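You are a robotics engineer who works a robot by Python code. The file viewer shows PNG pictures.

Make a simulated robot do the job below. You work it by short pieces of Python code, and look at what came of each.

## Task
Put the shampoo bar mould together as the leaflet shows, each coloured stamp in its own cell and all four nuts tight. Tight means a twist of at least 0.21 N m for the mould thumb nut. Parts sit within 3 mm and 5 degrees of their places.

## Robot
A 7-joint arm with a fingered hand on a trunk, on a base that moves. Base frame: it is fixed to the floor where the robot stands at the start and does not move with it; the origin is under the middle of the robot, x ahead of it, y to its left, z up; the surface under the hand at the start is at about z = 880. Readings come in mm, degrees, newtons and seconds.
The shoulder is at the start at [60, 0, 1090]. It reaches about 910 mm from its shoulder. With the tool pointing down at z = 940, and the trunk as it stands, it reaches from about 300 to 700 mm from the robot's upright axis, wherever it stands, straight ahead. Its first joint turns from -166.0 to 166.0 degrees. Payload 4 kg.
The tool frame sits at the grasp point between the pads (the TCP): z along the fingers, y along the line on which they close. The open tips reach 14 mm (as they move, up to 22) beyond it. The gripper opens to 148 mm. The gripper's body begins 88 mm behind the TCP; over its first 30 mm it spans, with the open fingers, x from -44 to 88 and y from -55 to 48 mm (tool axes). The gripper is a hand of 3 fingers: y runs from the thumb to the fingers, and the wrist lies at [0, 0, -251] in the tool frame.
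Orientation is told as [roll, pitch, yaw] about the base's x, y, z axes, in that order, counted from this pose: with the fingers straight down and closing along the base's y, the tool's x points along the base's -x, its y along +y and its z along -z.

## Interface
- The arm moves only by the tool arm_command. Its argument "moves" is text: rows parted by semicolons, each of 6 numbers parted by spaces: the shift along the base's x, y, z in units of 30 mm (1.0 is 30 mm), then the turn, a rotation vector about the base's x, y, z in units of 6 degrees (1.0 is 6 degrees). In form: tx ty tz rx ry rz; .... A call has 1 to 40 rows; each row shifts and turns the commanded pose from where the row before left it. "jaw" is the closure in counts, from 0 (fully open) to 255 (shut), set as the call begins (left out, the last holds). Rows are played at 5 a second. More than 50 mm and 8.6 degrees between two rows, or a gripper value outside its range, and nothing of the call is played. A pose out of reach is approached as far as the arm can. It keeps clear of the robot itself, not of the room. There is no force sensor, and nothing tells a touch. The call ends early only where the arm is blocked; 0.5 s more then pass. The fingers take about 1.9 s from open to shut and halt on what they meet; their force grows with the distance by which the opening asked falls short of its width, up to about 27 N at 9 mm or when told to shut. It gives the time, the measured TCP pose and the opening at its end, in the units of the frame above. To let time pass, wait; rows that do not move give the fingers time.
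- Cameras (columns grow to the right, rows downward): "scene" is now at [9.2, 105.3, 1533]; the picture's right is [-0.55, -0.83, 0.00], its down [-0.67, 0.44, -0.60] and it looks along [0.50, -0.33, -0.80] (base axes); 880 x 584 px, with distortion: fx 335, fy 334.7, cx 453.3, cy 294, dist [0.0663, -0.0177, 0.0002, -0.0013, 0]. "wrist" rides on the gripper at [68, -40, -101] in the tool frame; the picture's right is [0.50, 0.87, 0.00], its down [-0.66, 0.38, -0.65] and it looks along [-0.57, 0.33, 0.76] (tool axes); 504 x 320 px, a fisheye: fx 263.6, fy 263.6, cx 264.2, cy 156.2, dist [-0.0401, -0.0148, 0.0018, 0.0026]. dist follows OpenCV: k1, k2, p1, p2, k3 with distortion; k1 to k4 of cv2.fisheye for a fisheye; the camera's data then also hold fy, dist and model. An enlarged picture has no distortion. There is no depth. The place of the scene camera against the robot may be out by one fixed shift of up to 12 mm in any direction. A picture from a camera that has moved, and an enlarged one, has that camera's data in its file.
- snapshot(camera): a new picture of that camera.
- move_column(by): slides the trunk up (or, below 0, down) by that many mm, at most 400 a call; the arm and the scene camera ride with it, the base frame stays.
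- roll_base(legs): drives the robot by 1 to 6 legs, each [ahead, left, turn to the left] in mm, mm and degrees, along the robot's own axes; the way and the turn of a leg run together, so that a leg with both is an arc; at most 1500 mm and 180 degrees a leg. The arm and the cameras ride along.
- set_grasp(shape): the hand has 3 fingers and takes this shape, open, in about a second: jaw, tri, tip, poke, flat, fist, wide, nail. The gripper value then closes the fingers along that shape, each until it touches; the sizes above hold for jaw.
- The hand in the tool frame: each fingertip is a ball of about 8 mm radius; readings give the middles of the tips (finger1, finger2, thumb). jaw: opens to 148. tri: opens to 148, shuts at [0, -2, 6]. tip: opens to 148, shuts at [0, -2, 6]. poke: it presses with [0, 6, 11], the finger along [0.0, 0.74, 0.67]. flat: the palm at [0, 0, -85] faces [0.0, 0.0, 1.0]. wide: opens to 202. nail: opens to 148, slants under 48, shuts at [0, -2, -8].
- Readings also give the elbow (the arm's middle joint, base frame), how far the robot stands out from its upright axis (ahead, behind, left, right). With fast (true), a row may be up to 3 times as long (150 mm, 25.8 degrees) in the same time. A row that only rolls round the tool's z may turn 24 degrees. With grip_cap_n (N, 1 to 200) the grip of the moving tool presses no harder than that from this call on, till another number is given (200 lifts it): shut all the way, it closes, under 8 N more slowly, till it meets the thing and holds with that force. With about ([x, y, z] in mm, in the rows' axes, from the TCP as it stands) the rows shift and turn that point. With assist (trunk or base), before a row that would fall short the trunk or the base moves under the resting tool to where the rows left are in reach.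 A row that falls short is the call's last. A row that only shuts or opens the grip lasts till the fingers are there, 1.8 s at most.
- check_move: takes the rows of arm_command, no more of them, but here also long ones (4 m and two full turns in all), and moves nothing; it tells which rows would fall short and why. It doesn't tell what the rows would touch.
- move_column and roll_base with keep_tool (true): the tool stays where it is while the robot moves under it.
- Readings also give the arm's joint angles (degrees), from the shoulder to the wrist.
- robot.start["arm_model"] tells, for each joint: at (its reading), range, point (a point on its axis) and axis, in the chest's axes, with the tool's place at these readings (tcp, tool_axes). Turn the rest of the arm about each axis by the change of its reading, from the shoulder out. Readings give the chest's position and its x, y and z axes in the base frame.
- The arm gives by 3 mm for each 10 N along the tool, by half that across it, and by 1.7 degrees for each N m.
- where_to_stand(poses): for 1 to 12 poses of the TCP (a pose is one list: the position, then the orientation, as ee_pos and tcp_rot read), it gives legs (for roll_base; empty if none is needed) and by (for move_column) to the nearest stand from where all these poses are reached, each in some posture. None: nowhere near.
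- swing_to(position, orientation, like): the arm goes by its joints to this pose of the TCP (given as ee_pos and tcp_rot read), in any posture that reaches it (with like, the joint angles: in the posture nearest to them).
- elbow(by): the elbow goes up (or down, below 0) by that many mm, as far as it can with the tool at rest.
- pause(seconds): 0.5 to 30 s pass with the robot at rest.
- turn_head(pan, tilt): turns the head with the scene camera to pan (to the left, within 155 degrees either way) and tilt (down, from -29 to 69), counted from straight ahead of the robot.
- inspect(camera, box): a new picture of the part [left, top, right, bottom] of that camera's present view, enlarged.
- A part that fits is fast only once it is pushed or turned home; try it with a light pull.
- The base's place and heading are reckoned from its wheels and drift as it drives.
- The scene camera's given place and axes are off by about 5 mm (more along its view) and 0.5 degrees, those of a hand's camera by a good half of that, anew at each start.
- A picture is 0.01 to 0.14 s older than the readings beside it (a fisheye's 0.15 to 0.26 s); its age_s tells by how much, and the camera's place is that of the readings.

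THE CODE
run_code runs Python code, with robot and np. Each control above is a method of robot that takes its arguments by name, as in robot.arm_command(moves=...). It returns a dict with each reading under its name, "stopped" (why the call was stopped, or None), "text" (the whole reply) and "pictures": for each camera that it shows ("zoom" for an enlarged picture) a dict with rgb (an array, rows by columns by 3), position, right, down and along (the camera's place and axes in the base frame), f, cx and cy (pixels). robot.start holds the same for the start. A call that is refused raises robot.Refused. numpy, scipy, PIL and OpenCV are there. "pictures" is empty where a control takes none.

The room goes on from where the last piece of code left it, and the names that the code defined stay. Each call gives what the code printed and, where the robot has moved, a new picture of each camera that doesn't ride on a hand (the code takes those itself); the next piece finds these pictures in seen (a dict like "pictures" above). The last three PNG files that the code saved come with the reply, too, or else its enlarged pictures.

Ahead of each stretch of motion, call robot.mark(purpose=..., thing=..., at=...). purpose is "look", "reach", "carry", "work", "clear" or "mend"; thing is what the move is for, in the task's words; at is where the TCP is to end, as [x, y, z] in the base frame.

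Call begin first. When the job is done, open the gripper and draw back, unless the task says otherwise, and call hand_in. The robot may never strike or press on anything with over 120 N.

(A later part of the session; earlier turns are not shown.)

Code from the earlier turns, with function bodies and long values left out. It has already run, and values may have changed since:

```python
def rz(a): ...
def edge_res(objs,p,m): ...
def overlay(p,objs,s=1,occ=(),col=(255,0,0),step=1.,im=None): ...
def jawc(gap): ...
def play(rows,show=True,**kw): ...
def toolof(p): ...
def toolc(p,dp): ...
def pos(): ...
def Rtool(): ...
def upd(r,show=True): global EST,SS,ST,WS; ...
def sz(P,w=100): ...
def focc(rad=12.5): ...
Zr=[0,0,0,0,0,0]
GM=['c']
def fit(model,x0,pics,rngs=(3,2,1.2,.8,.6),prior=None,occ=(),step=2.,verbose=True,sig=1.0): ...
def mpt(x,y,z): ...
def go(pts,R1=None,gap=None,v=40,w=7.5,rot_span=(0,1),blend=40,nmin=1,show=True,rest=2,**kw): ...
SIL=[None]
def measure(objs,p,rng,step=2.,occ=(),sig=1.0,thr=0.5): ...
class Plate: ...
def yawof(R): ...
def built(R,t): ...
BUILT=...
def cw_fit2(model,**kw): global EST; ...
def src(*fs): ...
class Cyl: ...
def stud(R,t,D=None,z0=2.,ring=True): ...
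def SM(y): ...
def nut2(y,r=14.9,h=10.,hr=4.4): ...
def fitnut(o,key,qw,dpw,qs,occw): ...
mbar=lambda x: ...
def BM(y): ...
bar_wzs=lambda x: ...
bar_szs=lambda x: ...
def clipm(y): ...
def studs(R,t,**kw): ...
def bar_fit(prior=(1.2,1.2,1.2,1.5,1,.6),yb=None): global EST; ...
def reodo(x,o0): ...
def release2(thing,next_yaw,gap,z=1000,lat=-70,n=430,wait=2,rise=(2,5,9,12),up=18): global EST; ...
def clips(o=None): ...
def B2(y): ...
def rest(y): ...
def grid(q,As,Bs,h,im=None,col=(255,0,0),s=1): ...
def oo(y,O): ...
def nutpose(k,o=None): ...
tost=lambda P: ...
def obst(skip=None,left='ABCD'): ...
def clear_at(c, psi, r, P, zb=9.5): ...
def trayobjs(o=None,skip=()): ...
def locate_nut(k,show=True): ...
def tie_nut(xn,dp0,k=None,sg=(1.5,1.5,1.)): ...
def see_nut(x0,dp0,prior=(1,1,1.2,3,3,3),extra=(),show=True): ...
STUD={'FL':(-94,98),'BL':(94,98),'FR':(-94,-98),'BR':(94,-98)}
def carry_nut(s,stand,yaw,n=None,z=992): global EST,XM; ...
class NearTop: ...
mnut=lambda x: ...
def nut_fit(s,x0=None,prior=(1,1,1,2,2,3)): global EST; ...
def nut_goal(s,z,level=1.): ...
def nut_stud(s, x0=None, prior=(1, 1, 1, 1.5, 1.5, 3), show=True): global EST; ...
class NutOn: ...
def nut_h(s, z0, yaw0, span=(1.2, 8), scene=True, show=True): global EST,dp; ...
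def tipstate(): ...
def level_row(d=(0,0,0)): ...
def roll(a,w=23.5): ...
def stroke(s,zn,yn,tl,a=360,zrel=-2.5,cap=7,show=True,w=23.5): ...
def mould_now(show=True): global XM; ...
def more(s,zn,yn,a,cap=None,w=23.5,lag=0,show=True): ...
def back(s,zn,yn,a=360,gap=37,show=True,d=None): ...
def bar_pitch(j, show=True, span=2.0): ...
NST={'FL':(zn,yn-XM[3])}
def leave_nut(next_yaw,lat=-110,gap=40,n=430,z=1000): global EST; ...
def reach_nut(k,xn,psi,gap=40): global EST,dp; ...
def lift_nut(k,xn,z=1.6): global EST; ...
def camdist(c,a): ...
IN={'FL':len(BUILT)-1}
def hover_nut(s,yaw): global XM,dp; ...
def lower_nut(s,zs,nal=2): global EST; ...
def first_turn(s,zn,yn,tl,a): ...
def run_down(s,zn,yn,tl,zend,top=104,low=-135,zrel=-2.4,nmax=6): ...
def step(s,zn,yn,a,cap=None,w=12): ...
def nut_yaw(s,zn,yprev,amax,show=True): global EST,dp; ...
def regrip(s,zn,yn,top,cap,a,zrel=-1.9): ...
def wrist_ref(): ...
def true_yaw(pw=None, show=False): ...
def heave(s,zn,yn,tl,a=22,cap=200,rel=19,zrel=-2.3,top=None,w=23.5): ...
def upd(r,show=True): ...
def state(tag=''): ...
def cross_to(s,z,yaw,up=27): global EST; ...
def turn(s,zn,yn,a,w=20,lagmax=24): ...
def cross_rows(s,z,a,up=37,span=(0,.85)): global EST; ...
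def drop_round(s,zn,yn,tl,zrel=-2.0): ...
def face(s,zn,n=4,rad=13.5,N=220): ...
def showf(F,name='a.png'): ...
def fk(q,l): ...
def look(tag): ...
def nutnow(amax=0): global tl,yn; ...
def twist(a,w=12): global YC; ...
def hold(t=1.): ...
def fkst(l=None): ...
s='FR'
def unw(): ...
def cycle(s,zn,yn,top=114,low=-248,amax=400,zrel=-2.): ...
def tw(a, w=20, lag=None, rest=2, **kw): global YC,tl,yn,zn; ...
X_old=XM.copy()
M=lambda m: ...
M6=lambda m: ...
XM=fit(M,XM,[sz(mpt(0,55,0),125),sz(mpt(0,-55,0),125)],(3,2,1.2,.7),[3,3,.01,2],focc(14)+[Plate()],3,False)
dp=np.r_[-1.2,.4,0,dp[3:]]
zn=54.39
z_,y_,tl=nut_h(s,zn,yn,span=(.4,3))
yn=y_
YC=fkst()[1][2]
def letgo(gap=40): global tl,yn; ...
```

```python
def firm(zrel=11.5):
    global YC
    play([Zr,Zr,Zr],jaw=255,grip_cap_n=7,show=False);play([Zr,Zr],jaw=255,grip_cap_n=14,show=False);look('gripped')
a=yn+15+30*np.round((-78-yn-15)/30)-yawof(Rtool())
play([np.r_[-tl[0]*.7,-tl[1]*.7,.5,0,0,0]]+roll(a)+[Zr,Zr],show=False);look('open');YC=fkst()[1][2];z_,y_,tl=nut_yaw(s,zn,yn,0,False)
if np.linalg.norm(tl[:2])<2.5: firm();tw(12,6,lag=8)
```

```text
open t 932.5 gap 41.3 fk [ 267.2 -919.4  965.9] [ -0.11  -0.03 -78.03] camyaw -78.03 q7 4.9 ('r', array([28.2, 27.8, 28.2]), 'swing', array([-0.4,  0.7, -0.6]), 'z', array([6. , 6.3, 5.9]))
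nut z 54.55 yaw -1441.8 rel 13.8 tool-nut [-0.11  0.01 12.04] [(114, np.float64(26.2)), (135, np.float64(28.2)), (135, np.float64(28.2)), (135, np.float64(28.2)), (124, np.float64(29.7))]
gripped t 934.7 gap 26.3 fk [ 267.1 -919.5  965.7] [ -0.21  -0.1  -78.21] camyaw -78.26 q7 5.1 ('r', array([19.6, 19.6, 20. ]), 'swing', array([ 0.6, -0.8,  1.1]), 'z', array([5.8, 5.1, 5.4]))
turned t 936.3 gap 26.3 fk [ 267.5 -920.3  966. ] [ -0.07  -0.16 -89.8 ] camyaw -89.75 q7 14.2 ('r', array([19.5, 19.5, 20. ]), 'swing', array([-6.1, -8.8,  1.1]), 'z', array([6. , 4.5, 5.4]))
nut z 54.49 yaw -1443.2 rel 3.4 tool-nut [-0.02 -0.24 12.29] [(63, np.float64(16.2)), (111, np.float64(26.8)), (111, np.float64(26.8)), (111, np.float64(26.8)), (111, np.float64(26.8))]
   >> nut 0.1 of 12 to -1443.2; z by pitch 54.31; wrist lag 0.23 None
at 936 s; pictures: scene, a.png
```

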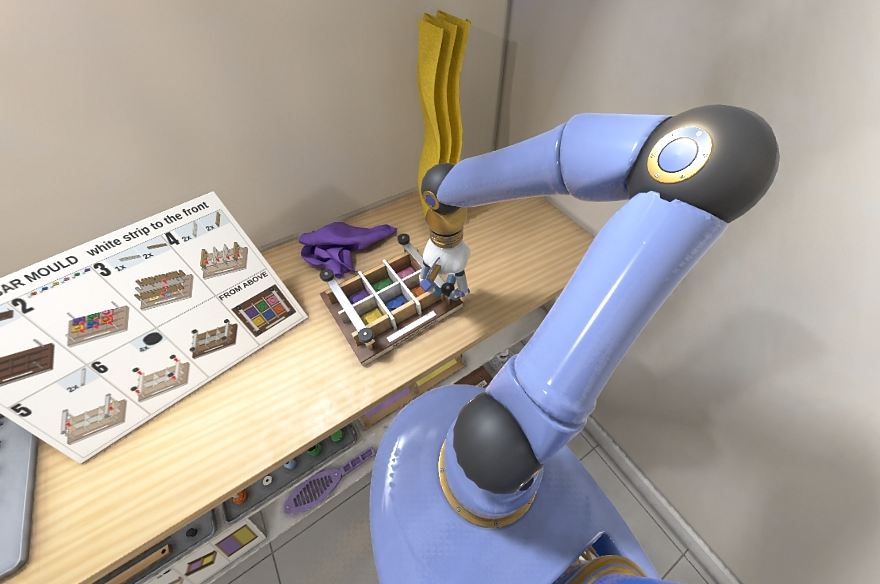

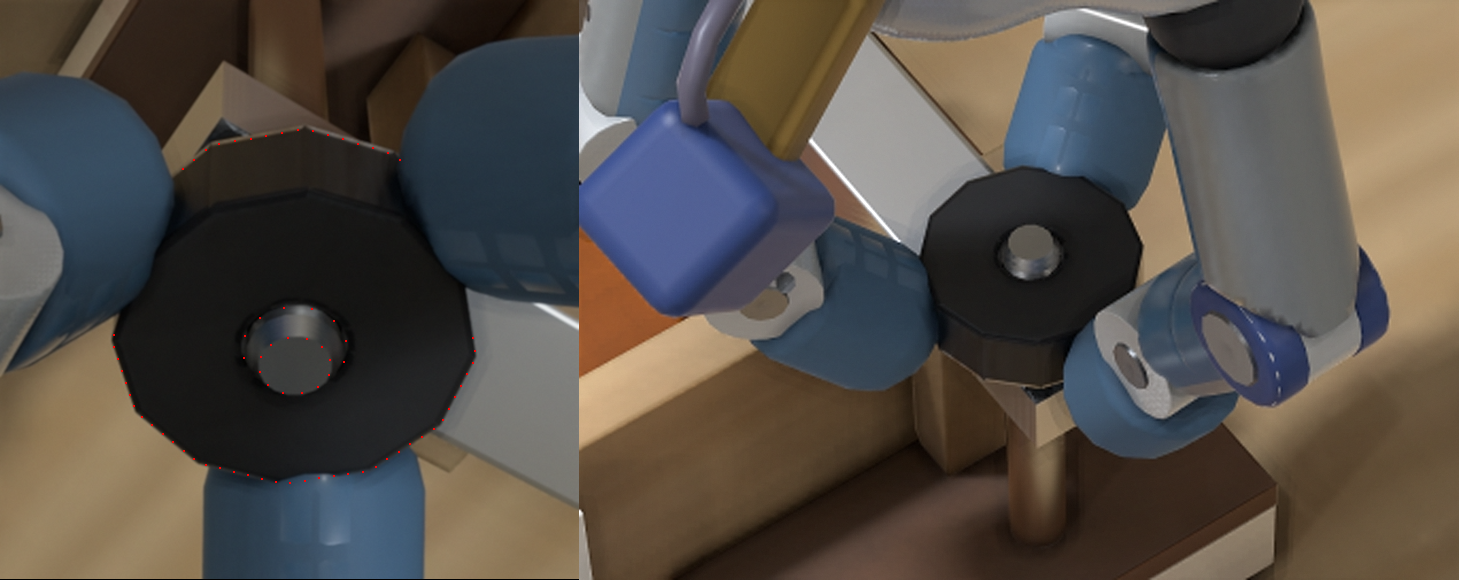

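```python
def hd(t=.6):
    global yn,tl
    upd(robot.pause(seconds=t),False);look('held');z_,y_,tl=nut_yaw(s,zn,yn-4,0);y1=yn-4+(y_-yn+4+15)%30-15
    print('   >> nut %.1f to %.1f; wrist lag %.2f'%(yn-y1,y1,(fkst()[1][2]-YC+180)%360-180));yn=y1
hd(.8)
```

```text
held t 937.1 gap 25.9 fk [ 266.9 -919.8  965.6] [ -0.15  -0.15 -89.74] camyaw -89.67 q7 14.2 ('r', array([20.8, 19.3, 20. ]), 'swing', array([-2.4, -5.7,  1.1]), 'z', array([5.8, 4.8, 5.4]))
nut z 54.47 yaw -1443.8 rel 4.1 tool-nut [-0.19  0.13 12.32] [(76, np.float64(20.8)), (113, np.float64(26.3)), (113, np.float64(26.3)), (113, np.float64(26.3)), (114, np.float64(26.2))]
   >> nut 0.6 to -1443.8; wrist lag 0.29
at 937 s; pictures: scene, a.png
```

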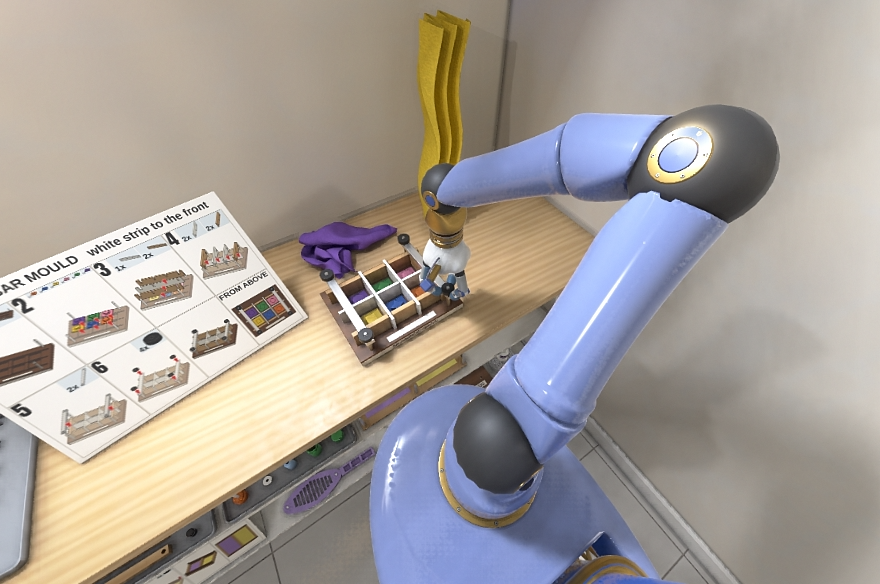

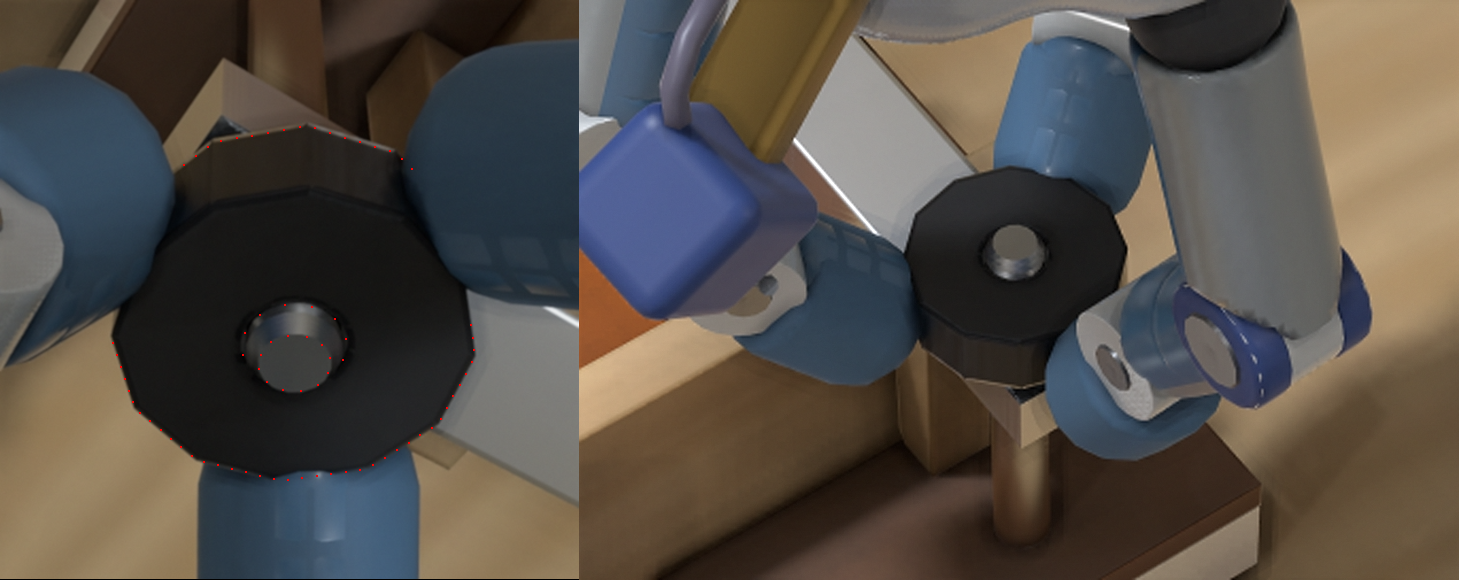

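```python
YC-=.12
play([Zr,Zr],jaw=255,grip_cap_n=20,show=False);look('20 N');tw(4,4,lag=1)
```

```text
20 N t 937.7 gap 26.3 fk [ 266.8 -919.8  965.6] [ -0.15  -0.15 -89.74] camyaw -89.65 q7 14.2 ('r', array([20.2, 19. , 19.1]), 'swing', array([ 0.4, -3.6,  0. ]), 'z', array([5.8, 4.9, 4.5]))
turned t 938.4 gap 26.3 fk [ 266.  -918.3  966. ] [ -0.14  -0.04 -93.56] camyaw -93.57 q7 17.2 ('r', array([20.2, 19. , 19.1]), 'swing', array([ 0.4, -3.6,  0. ]), 'z', array([5.8, 4.9, 4.5]))
nut z 54.52 yaw -1450.0 rel 6.4 tool-nut [-0.27  0.54 12.43] [(103, np.float64(18.9)), (109, np.float64(20.0)), (109, np.float64(20.0)), (109, np.float64(20.0)), (61, np.float64(29.9))]
   >> nut 6.2 of 4 to -1450.0; z by pitch 54.29; wrist lag 0.59 None
at 938 s; pictures: scene, a.png
```

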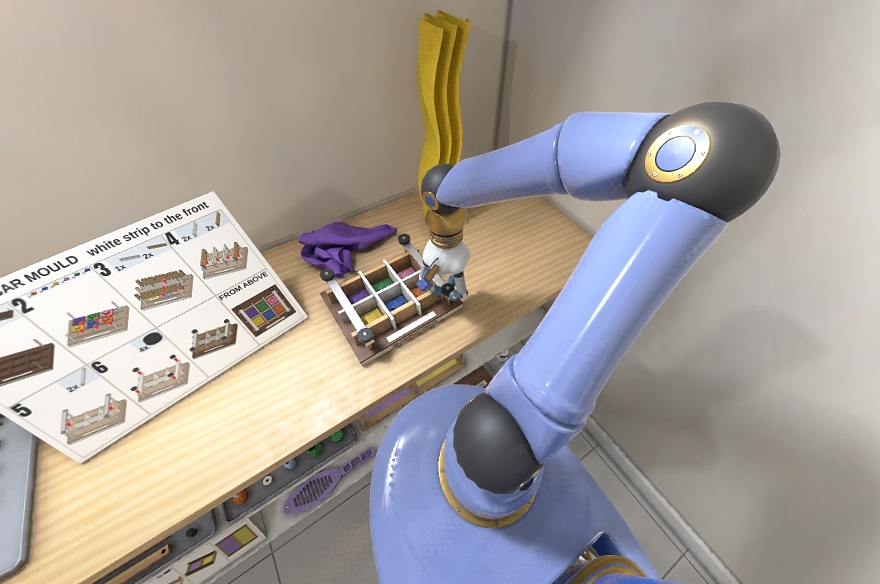

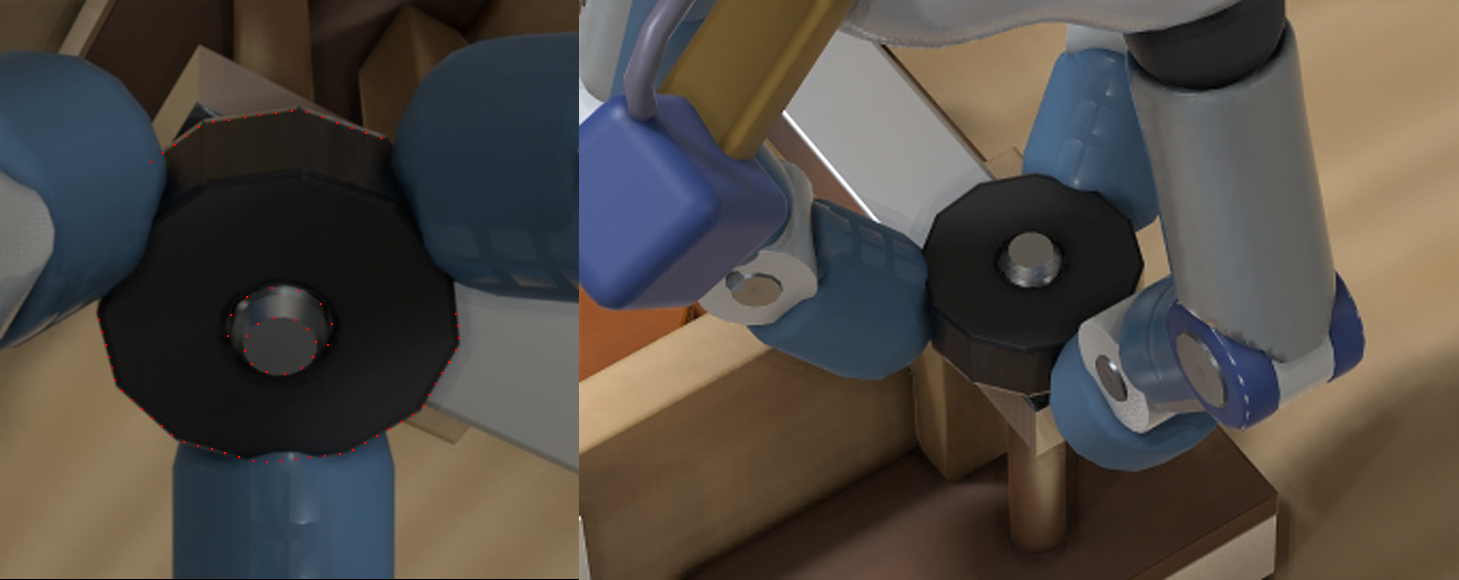

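```python
tw(6,1.5,lag=1)
```

```text
turned t 940.0 gap 26.5 fk [ 266.9 -919.2  965.5] [ -0.08   0.02 -99.56] camyaw -99.55 q7 21.8 ('r', array([20.1, 19.8, 20.6]), 'swing', array([ 1.6, -3. ,  1.9]), 'z', array([4.5, 4.9, 5.2]))
nut z 54.40 yaw -1455.6 rel 6.0 tool-nut [ 0.18  0.37 12.12] [(111, np.float64(13.6)), (114, np.float64(14.3)), (115, np.float64(14.4)), (115, np.float64(14.4)), (77, np.float64(18.7))]
   >> nut 5.6 of 6 to -1455.6; z by pitch 54.27; wrist lag 0.59 None
at 940 s; pictures: scene, a.png
```

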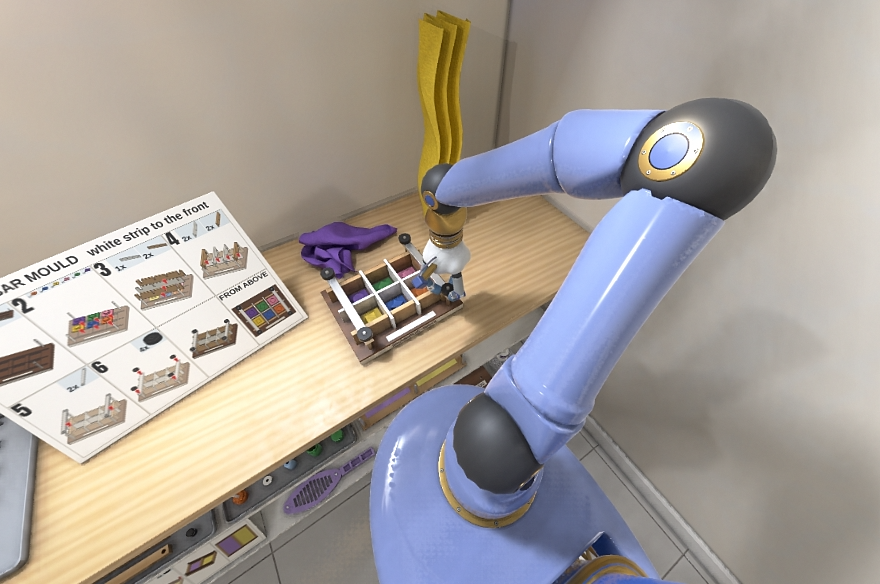

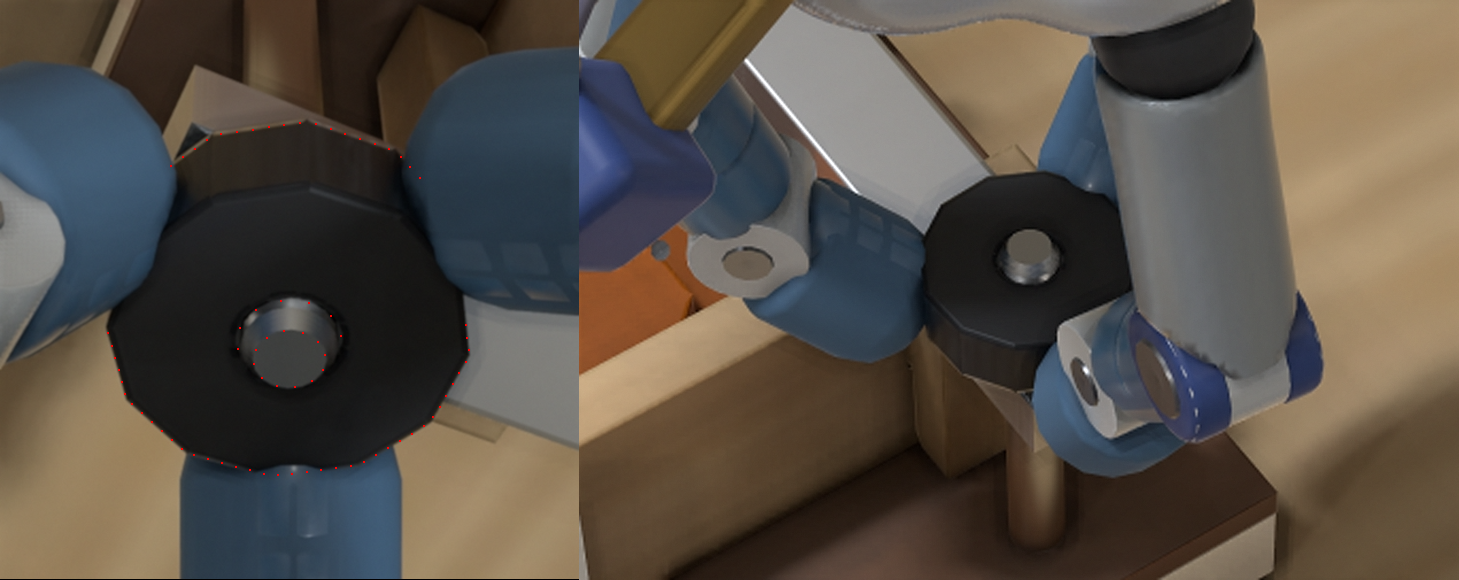

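```python
tw(11,1.6,lag=1);letgo()
```

```text
turned t 942.1 gap 26.9 fk [ 266.  -919.   965.3] [  -0.36    0.25 -110.32] camyaw -110.28 q7 29.9 ('r', array([19.1, 19.4, 20.6]), 'swing', array([-2.6, -3. ,  1.9]), 'z', array([4.8, 5.7, 5.2]))
nut z 54.36 yaw -1464.8 rel 4.5 tool-nut [ 0.27  0.18 12.03] [(60, np.float64(26.2)), (106, np.float64(5.2)), (106, np.float64(5.2)), (106, np.float64(5.2)), (106, np.float64(5.1))]
   >> nut 9.2 of 11 to -1464.8; z by pitch 54.24; wrist lag 0.83 None
open t 943.5 gap 39.9 fk [ 266.6 -919.   965.9] [  -0.34    0.2  -110.97] camyaw -110.96 q7 30.4 ('r', array([28., 28., 28.]), 'swing', array([0. , 0.1, 0. ]), 'z', array([5.7, 5.5, 6.2]))
[(183, 0.05), (106, 0.07)]
nut z 54.47 (sd 0.13) yaw -1464.1  tool-nut [ 0.59 -0.36 12.15] tool yaw -110.95 rel 3.1 hand [-1.96  1.58  0.54] shift [-0.92 -0.16]
   >> wrist sprang 0.65 / 0.67 = 0.39 N m; nut back 0.7
at 944 s; pictures: scene, a.png
```

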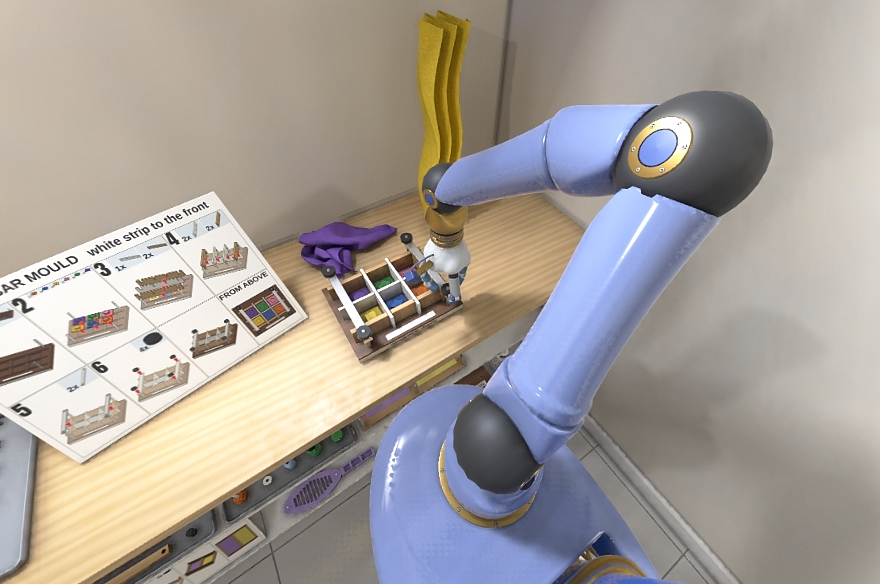

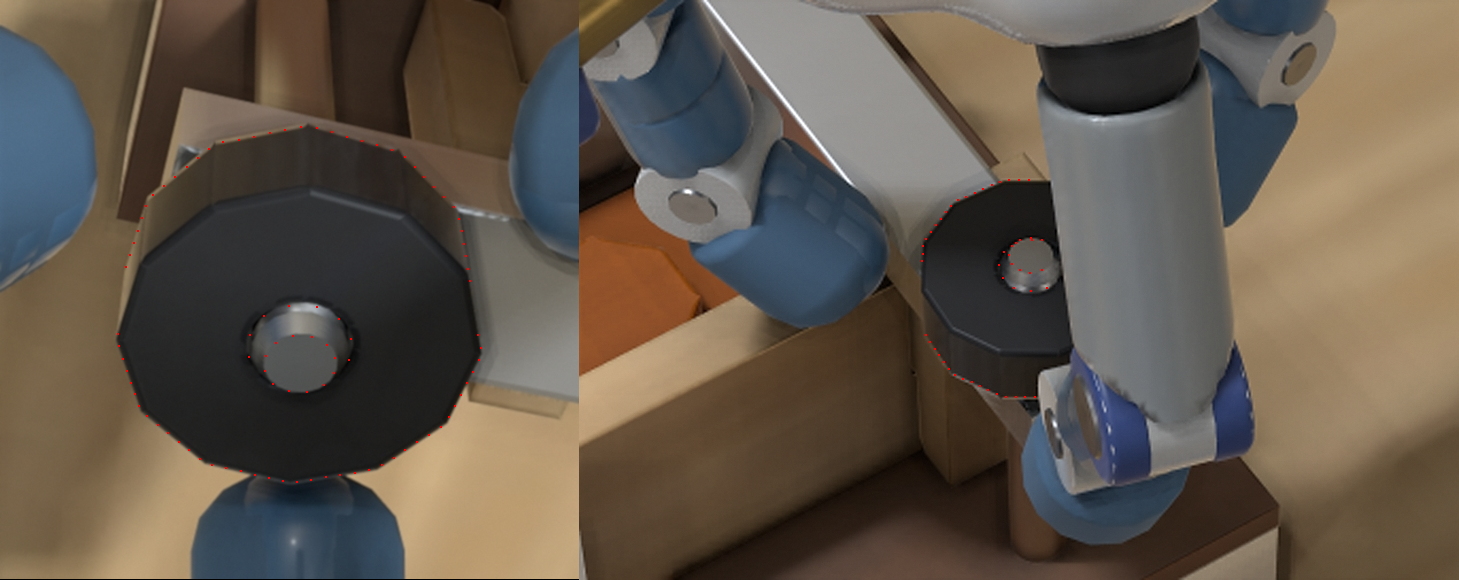

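```python
def refind(show=True):
    global XM
    X=XM.copy();ps=[sz(mpt(0,55,0),125),sz(mpt(0,-55,0),125)];O_=focc(14)+[Plate()];GM[0]='h';SIL[0]=None;M=lambda m:built(rz(m[3]),m[:3]);P=mpt(*STUD[s],0)
    def about(a): return np.r_[P[:2]+(rz(a)@(X[:3]-P))[:2],X[2],X[3]+a]
    sc=[]
    for a in np.arange(-5,3.1,.5):
        m=about(a);r=np.concatenate([edge_res(M(m),q,measure(M(m),q,1.,4,O_,1.)) for q in ps]);sc.append((np.exp(-(r/.4)**2).sum(),a))
    a=max(sc)[1];XM=fit(M,about(a),ps,(2,1.2,.7),[3,3,.01,2],O_,3,False);print('mould moved',(XM-X).round(2),'from start',(XM-X_old).round(1))
    if show: q=sz(mpt(0,0,30),170);overlay(q,M(XM),1,O_,step=2.5).save('b.png')
refind();NST['FR']=(54.4,yn-XM[3]);BUILT[IN['FR']]=(mnut,np.array([-94,-98,54.4,0,0,NST['FR'][1]%30]));print(NST)
```

```text
mould moved [ 2.85 -3.54  0.   -2.35] from start [ 2.4 -8.8  0.  -0.1]
{'FL': (54.15, np.float64(-1471.3157951340515)), 'BL': (54.17, np.float64(-1515.4157951340515)), 'BR': (54.7, np.float64(-1229.9253379098955)), 'FR': (54.4, np.float64(-1458.5942788283533))}
at 944 s; pictures: b.png
```

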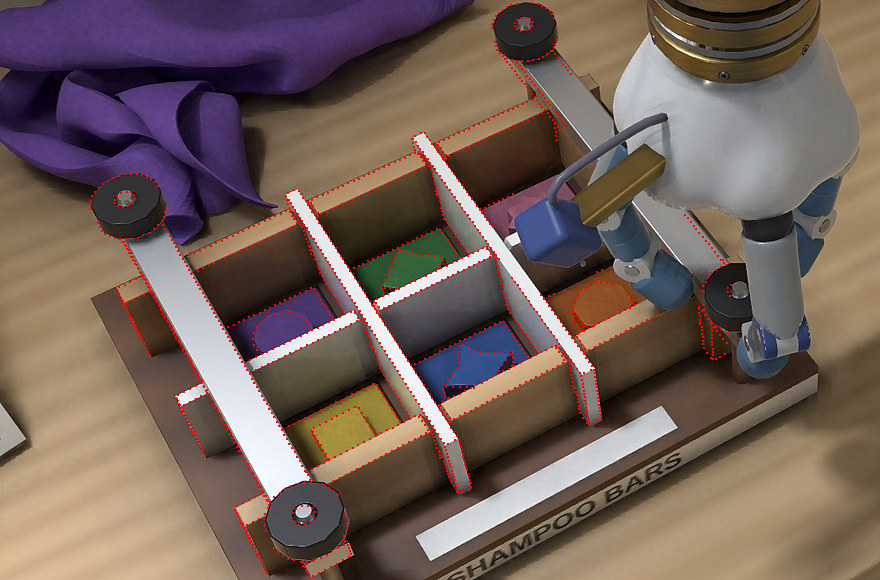

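```python
s='BR';zn,yn=NST['BR'];yn+=XM[3];zn=54.85
robot.mark(purpose='reach',thing='mould thumb nut',at=list(map(float,mpt(*STUD[s],zn-1.6))))
play([[0,0,d,0,0,0] for d in (3,8,11,7)],show=False)
upd(robot.set_grasp(shape='nail'),False);EST=toolc(WS,dp)
want=yn+17+30*np.round((30-yn-17)/30);t=mpt(*STUD[s],zn+16);p0=pos()
go([np.r_[t[:2],p0[2]+2],t],[0,0,want-yawof(Rtool())],gap=38,v=26,w=8.4,blend=14,rot_span=(0,.95),show=False);look('open')
z_,y_,tl=nut_h(s,zn,yn,span=(.4,4))
```

```text
open t 951.4 gap 38.1 fk [ 451.5 -935.8  968.7] [-0.18  0.11 41.21] camyaw 41.15 q7 -109.6 ('r', array([27.1, 26.9, 27.6]), 'swing', array([-0.1,  1. , -1.5]), 'z', array([-8.1, -8.8, -7.2]))
[(177, 0.06), (170, 0.04)]
nut z 54.98 (sd 0.10) yaw -1235.6  tool-nut [-0.19 -0.55 15.17] tool yaw 41.15 rel 16.7 hand [-1.49  0.25  0.65] shift [-0.37 -0.34]
at 951 s; pictures: scene, a.png
```

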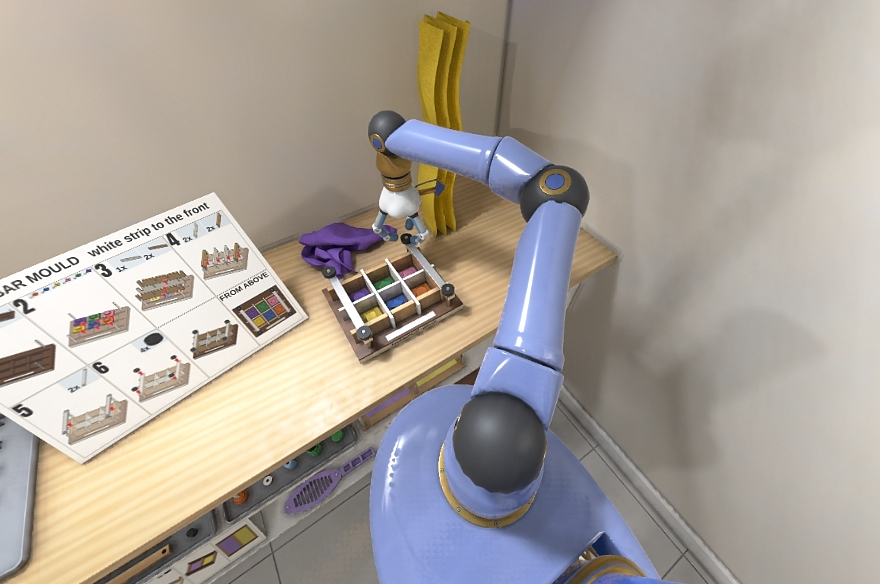

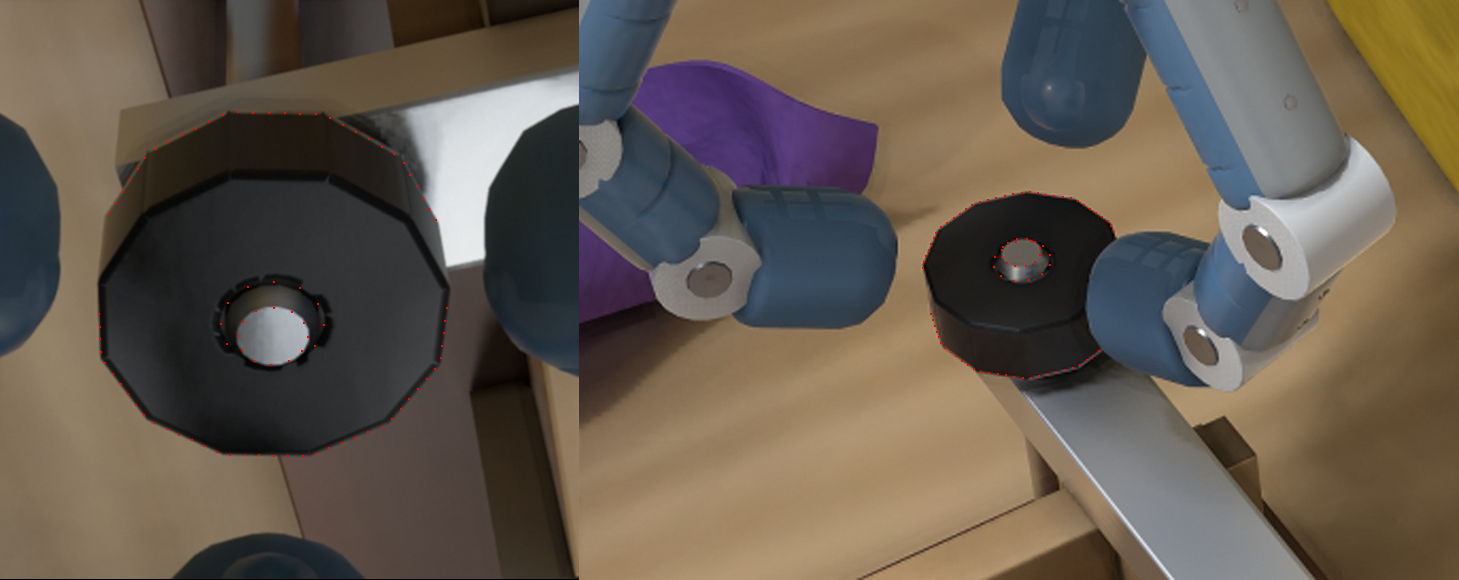

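```python
yn=y_;zn=54.95;z_,y_,tl=drop_round(s,zn,yn,tl,zrel=-1.6)
robot.mark(purpose='work',thing='mould thumb nut',at=list(map(float,pos()+[0,0,-.5])))
YC=fkst()[1][2];play([[-tl[0]*.7,-tl[1]*.7,-1.6-tl[2],0,0,0],Zr,Zr],jaw=255,grip_cap_n=7,show=False);look('gripped')
tw(110,23.5,lag=7)
```

```text
t 952.7 pos [ 451.58 -934.42  952.51] rot [-0.03  0.05 41.23] q [-123.3, -69.4, -96.6, 85.9, -69.0, 85.3, -109.0] tips [[23.5, 13.5, -8.1], [-23.5, 13.0, -8.8], [-0.7, -27.6, -7.2]]
[(175, 0.05), (172, 0.08)]
nut z 55.06 (sd 0.10) yaw -1235.6  tool-nut [ 0.36  0.49 -1.52] tool yaw 41.23 rel 16.9 hand [-1.03 -0.67  0.72] shift [-0.45 -0.34]
gripped t 954.2 gap 25.5 fk [ 451.7 -934.5  951.6] [-0.16  0.1  41.18] camyaw 41.22 q7 -108.9 ('r', array([21.6, 18.5, 20.4]), 'swing', array([0. , 0.1, 2.8]), 'z', array([-8.3, -8.7, -8.8]))
turned t 956.1 gap 24.3 fk [ 452.4 -935.   951.2] [ -0.16  -0.03 -68.39] camyaw -68.34 q7 -4.8 ('r', array([19.7, 17.5, 19.3]), 'swing', array([-4.1, -6. ,  0.9]), 'z', array([ -8.1,  -8.8, -10.6]))
nut z 54.57 yaw -1332.9 rel 4.5 tool-nut [ 1.54  0.33 -2.33] [(66, np.float64(2.3)), (103, np.float64(16.9)), (103, np.float64(17.1)), (102, np.float64(17.1)), (102, np.float64(17.1))]
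   >> nut 97.3 of 110 to -1332.9; z by pitch 54.61; wrist lag 0.43 None
at 956 s; pictures: scene, a.png
```

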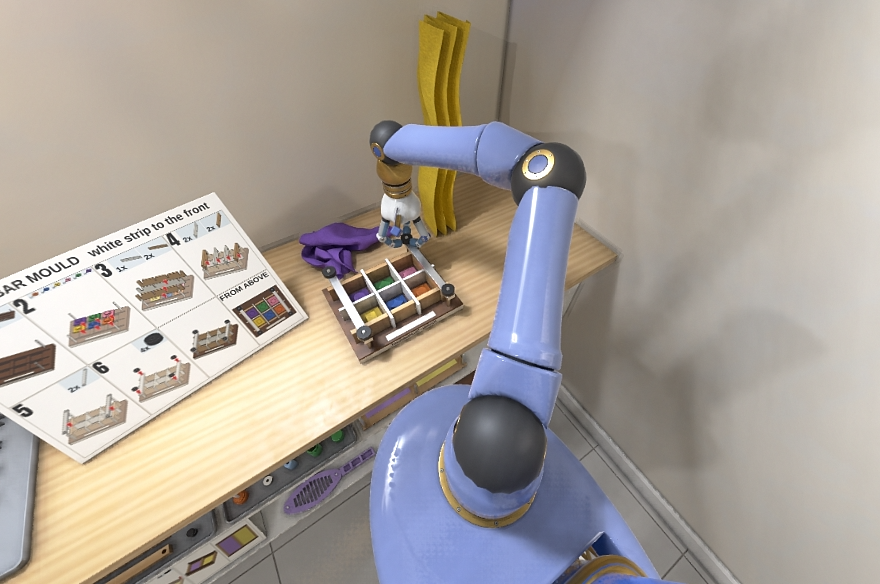

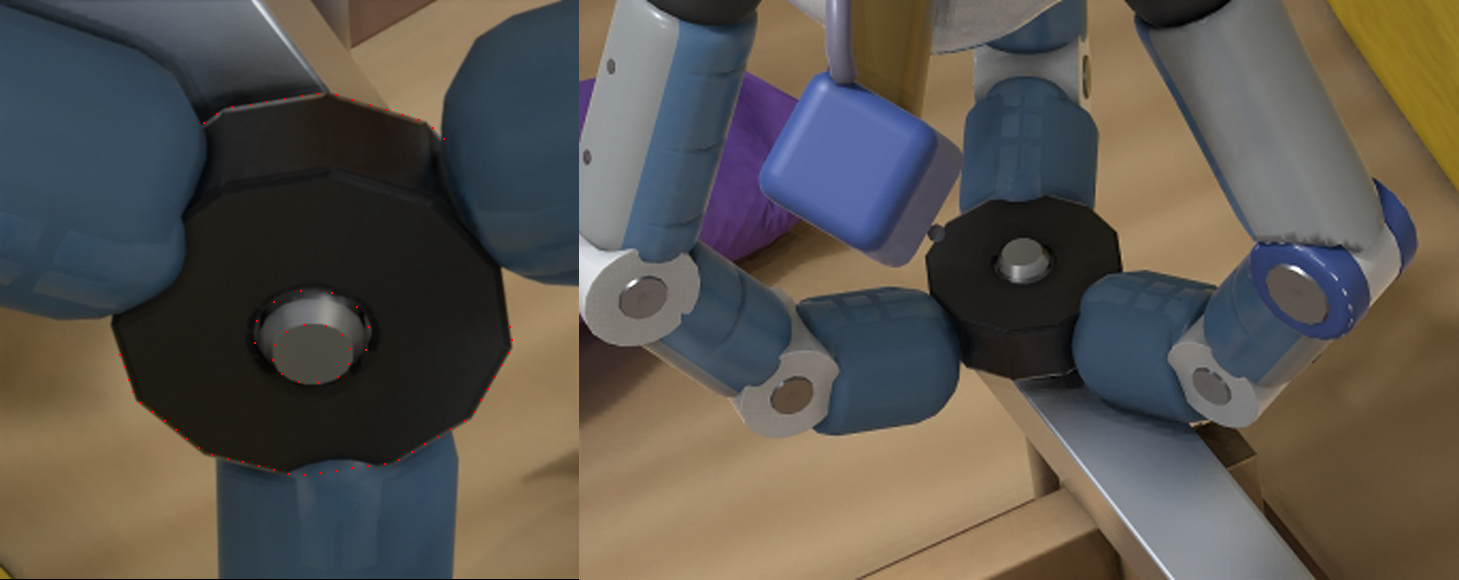

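```python
play([Zr,Zr],jaw=255,grip_cap_n=14,show=False);look('14 N');tw(16,2,lag=2)
```

```text
14 N t 956.6 gap 23.6 fk [ 452.5 -934.2  951.2] [ -0.27  -0.02 -68.28] camyaw -68.26 q7 -4.8 ('r', array([19.9, 17.5, 17.8]), 'swing', array([-6.7, -6. ,  0.6]), 'z', array([ -9.2,  -8.8, -10. ]))
turned t 958.9 gap 23.6 fk [ 451.9 -935.   950.2] [ -0.36  -0.13 -84.14] camyaw -84.15 q7 10.0 ('r', array([19.9, 17.5, 17.8]), 'swing', array([-6.7, -6. ,  0.6]), 'z', array([ -9.2,  -8.8, -10. ]))
nut z 54.63 yaw -1349.5 rel 5.4 tool-nut [ 0.93  0.47 -2.47] [(93, np.float64(29.7)), (94, np.float64(0.5)), (94, np.float64(0.5)), (94, np.float64(0.5)), (67, np.float64(11.3))]
   >> nut 16.6 of 16 to -1349.5; z by pitch 54.55; wrist lag 0.69 None
at 959 s; pictures: scene, a.png
```

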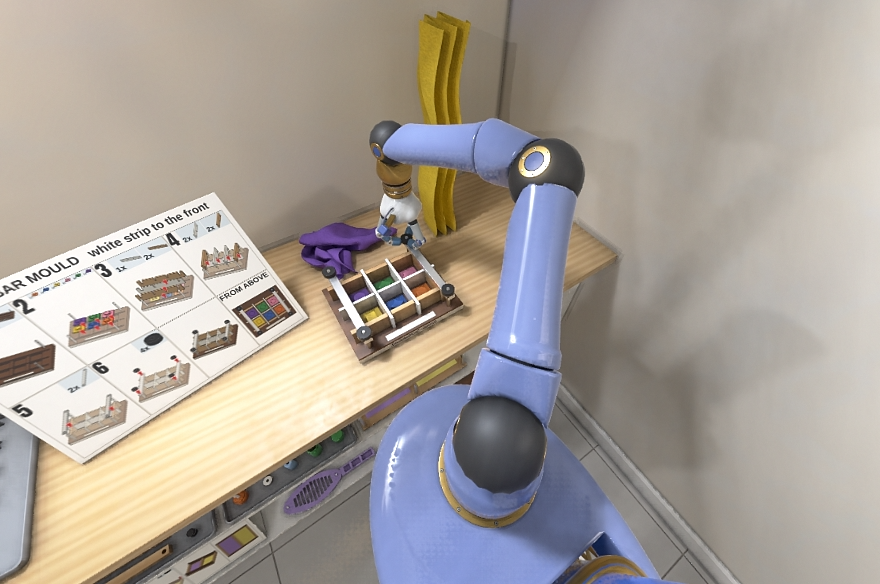

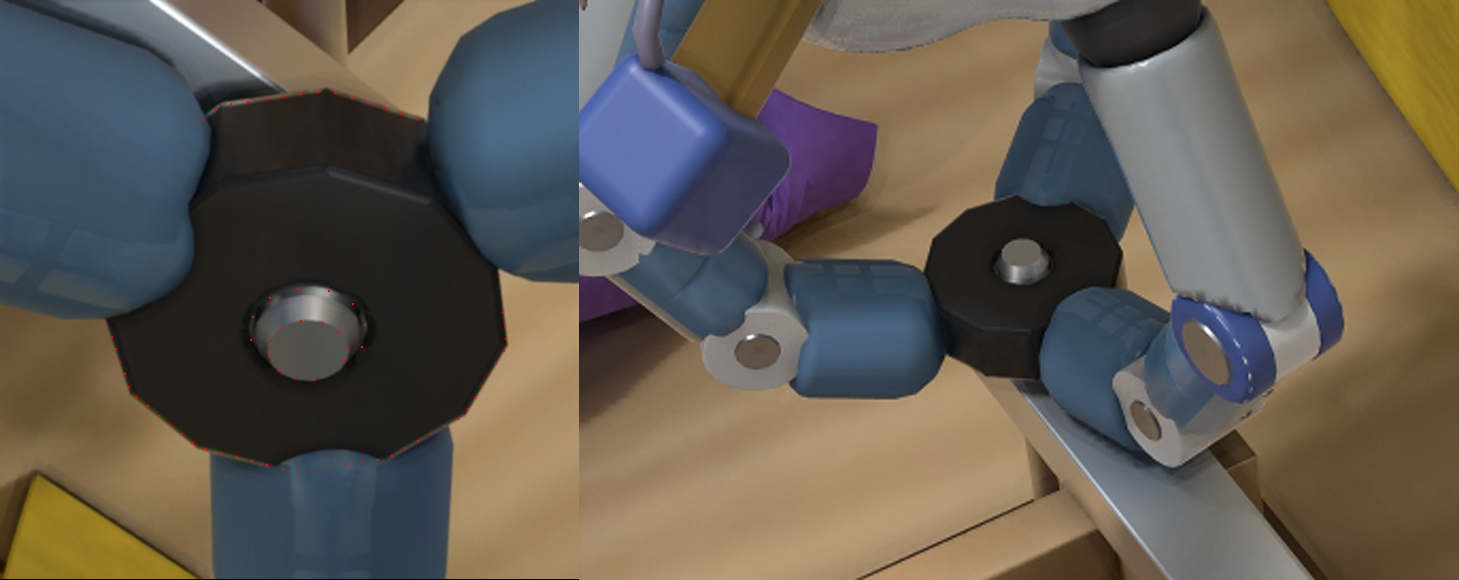

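```python
tw(12,1.6,lag=2);y=mould_now(show=False);print(tipstate())
```

```text
turned t 961.2 gap 23.8 fk [ 452.7 -935.5  950.9] [ -0.44  -0.16 -96.26] camyaw -96.20 q7 21.0 ('r', array([19.1, 18.1, 18.9]), 'swing', array([-4.2, -1.7, -2.1]), 'z', array([ -8. , -10. , -10.1]))
nut z 54.60 yaw -1362.1 rel 5.9 tool-nut [ 1.36 -0.13 -2.75] [(97, np.float64(18.0)), (97, np.float64(17.9)), (97, np.float64(18.0)), (97, np.float64(18.0)), (64, np.float64(2.9))]
   >> nut 12.6 of 12 to -1362.1; z by pitch 54.51; wrist lag 0.56 None
mould moved [-0.15  0.05  0.   -0.01]
('r', array([19.1, 18.1, 18.9]), 'swing', array([-4.2, -1.7, -2.1]), 'z', array([ -8. , -10. , -10.1]))
at 961 s; pictures: scene, a.png
```

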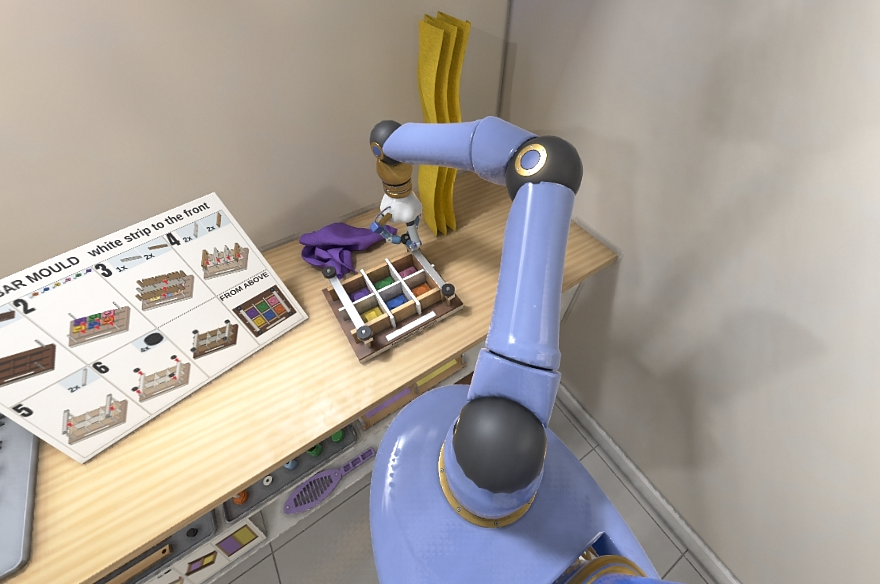

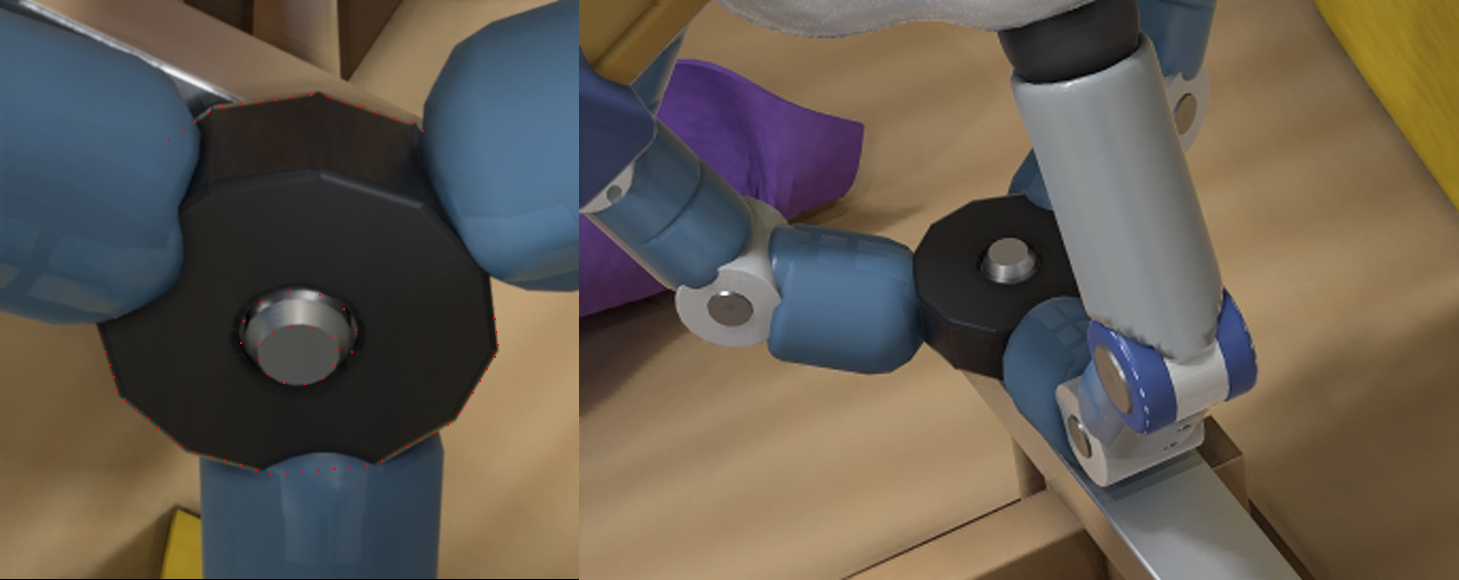

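```python
tw(15,1.8,lag=2);y=mould_now(show=False)
```

```text
turned t 964.3 gap 23.5 fk [ 452.6 -935.9  951.7] [  -0.14    0.03 -111.11] camyaw -111.12 q7 34.7 ('r', array([19.1, 18.1, 18.9]), 'swing', array([-4.2, -1.7, -2.1]), 'z', array([ -8. , -10. , -10.1]))
nut z 54.63 yaw -1375.8 rel 4.7 tool-nut [ 1.53 -0.03 -1.92] [(60, np.float64(28.3)), (97, np.float64(4.2)), (97, np.float64(4.2)), (97, np.float64(4.2)), (61, np.float64(12.1))]
   >> nut 13.7 of 15 to -1375.8; z by pitch 54.46; wrist lag 0.71 None
mould moved [-0.46 -0.24  0.   -0.18]
at 964 s; pictures: scene, a.png
```

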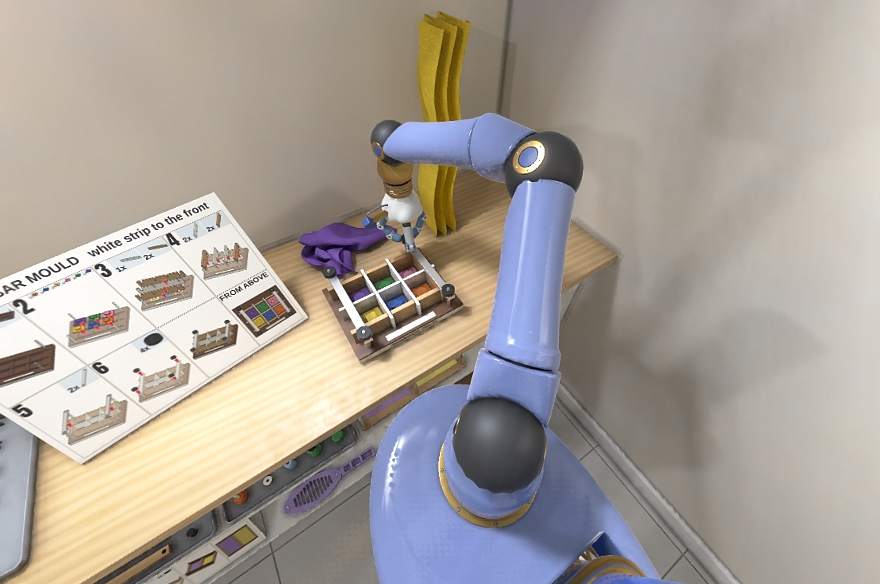

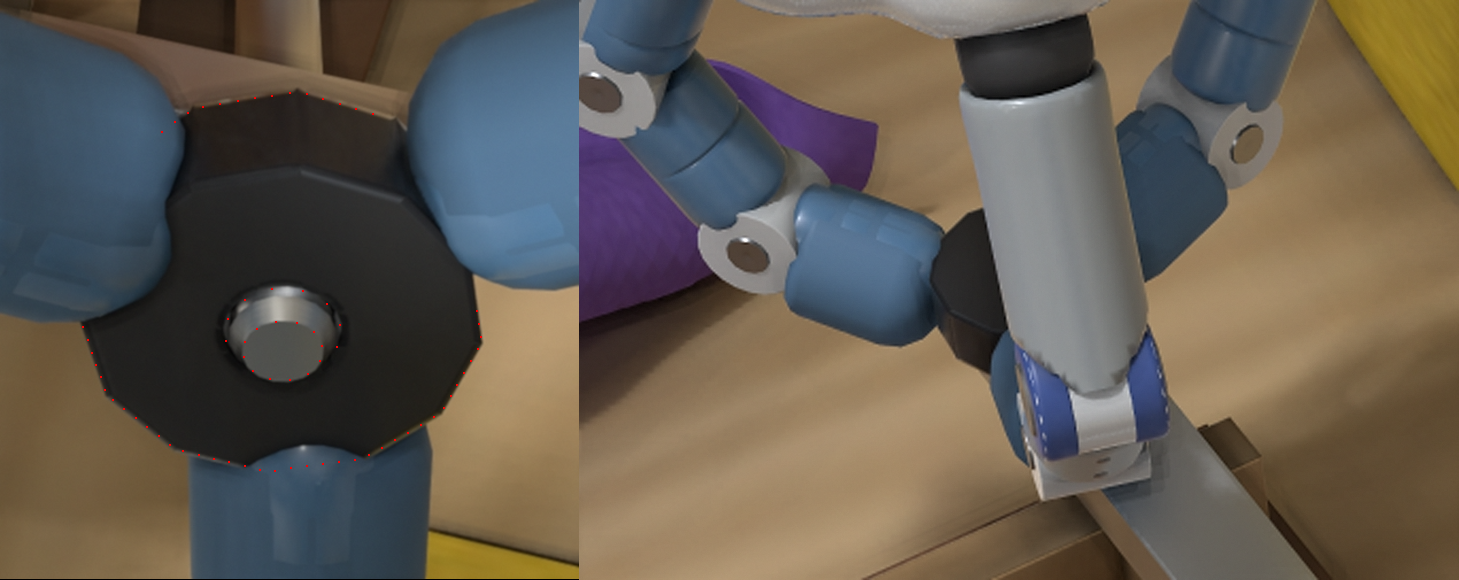

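```python
tw(9,1.6,lag=2);letgo(38);refind()
```

```text
turned t 966.2 gap 23.8 fk [ 452.7 -935.9  951.6] [   0.03    0.08 -120.46] camyaw -120.44 q7 43.4 ('r', array([19.1, 18.3, 18.9]), 'swing', array([-4.2, -2.5, -2.1]), 'z', array([ -8. ,  -9.2, -10.1]))
nut z 54.54 yaw -1384.3 rel 3.9 tool-nut [ 1.38 -0.12 -1.64] [(100, np.float64(25.6)), (100, np.float64(25.7)), (100, np.float64(25.7)), (100, np.float64(25.7)), (62, np.float64(6.4))]
   >> nut 8.5 of 9 to -1384.3; z by pitch 54.43; wrist lag 0.36 None
open t 968.2 gap 38.7 fk [ 452.7 -934.9  952.3] [  -0.01    0.11 -120.57] camyaw -120.58 q7 43.5 ('r', array([26.8, 27. , 26.4]), 'swing', array([ 2.5, -1.5,  1.3]), 'z', array([-9.3, -8. , -7.8]))
[(184, 0.07), (37, 0.07)]
nut z 54.35 (sd 0.16) yaw -1383.6  tool-nut [ 1.27 -0.36 -0.05] tool yaw -120.58 rel 3.0 hand [-0.53  0.44  1.43] shift [-0.41 -0.18]
   >> wrist sprang 0.10 / 0.14 = 0.07 N m; nut back 0.7
mould moved [-0.3   0.26  0.   -0.08] from start [ 2.1 -8.6  0.  -0.2]
at 968 s; pictures: scene, a.png, b.png
```

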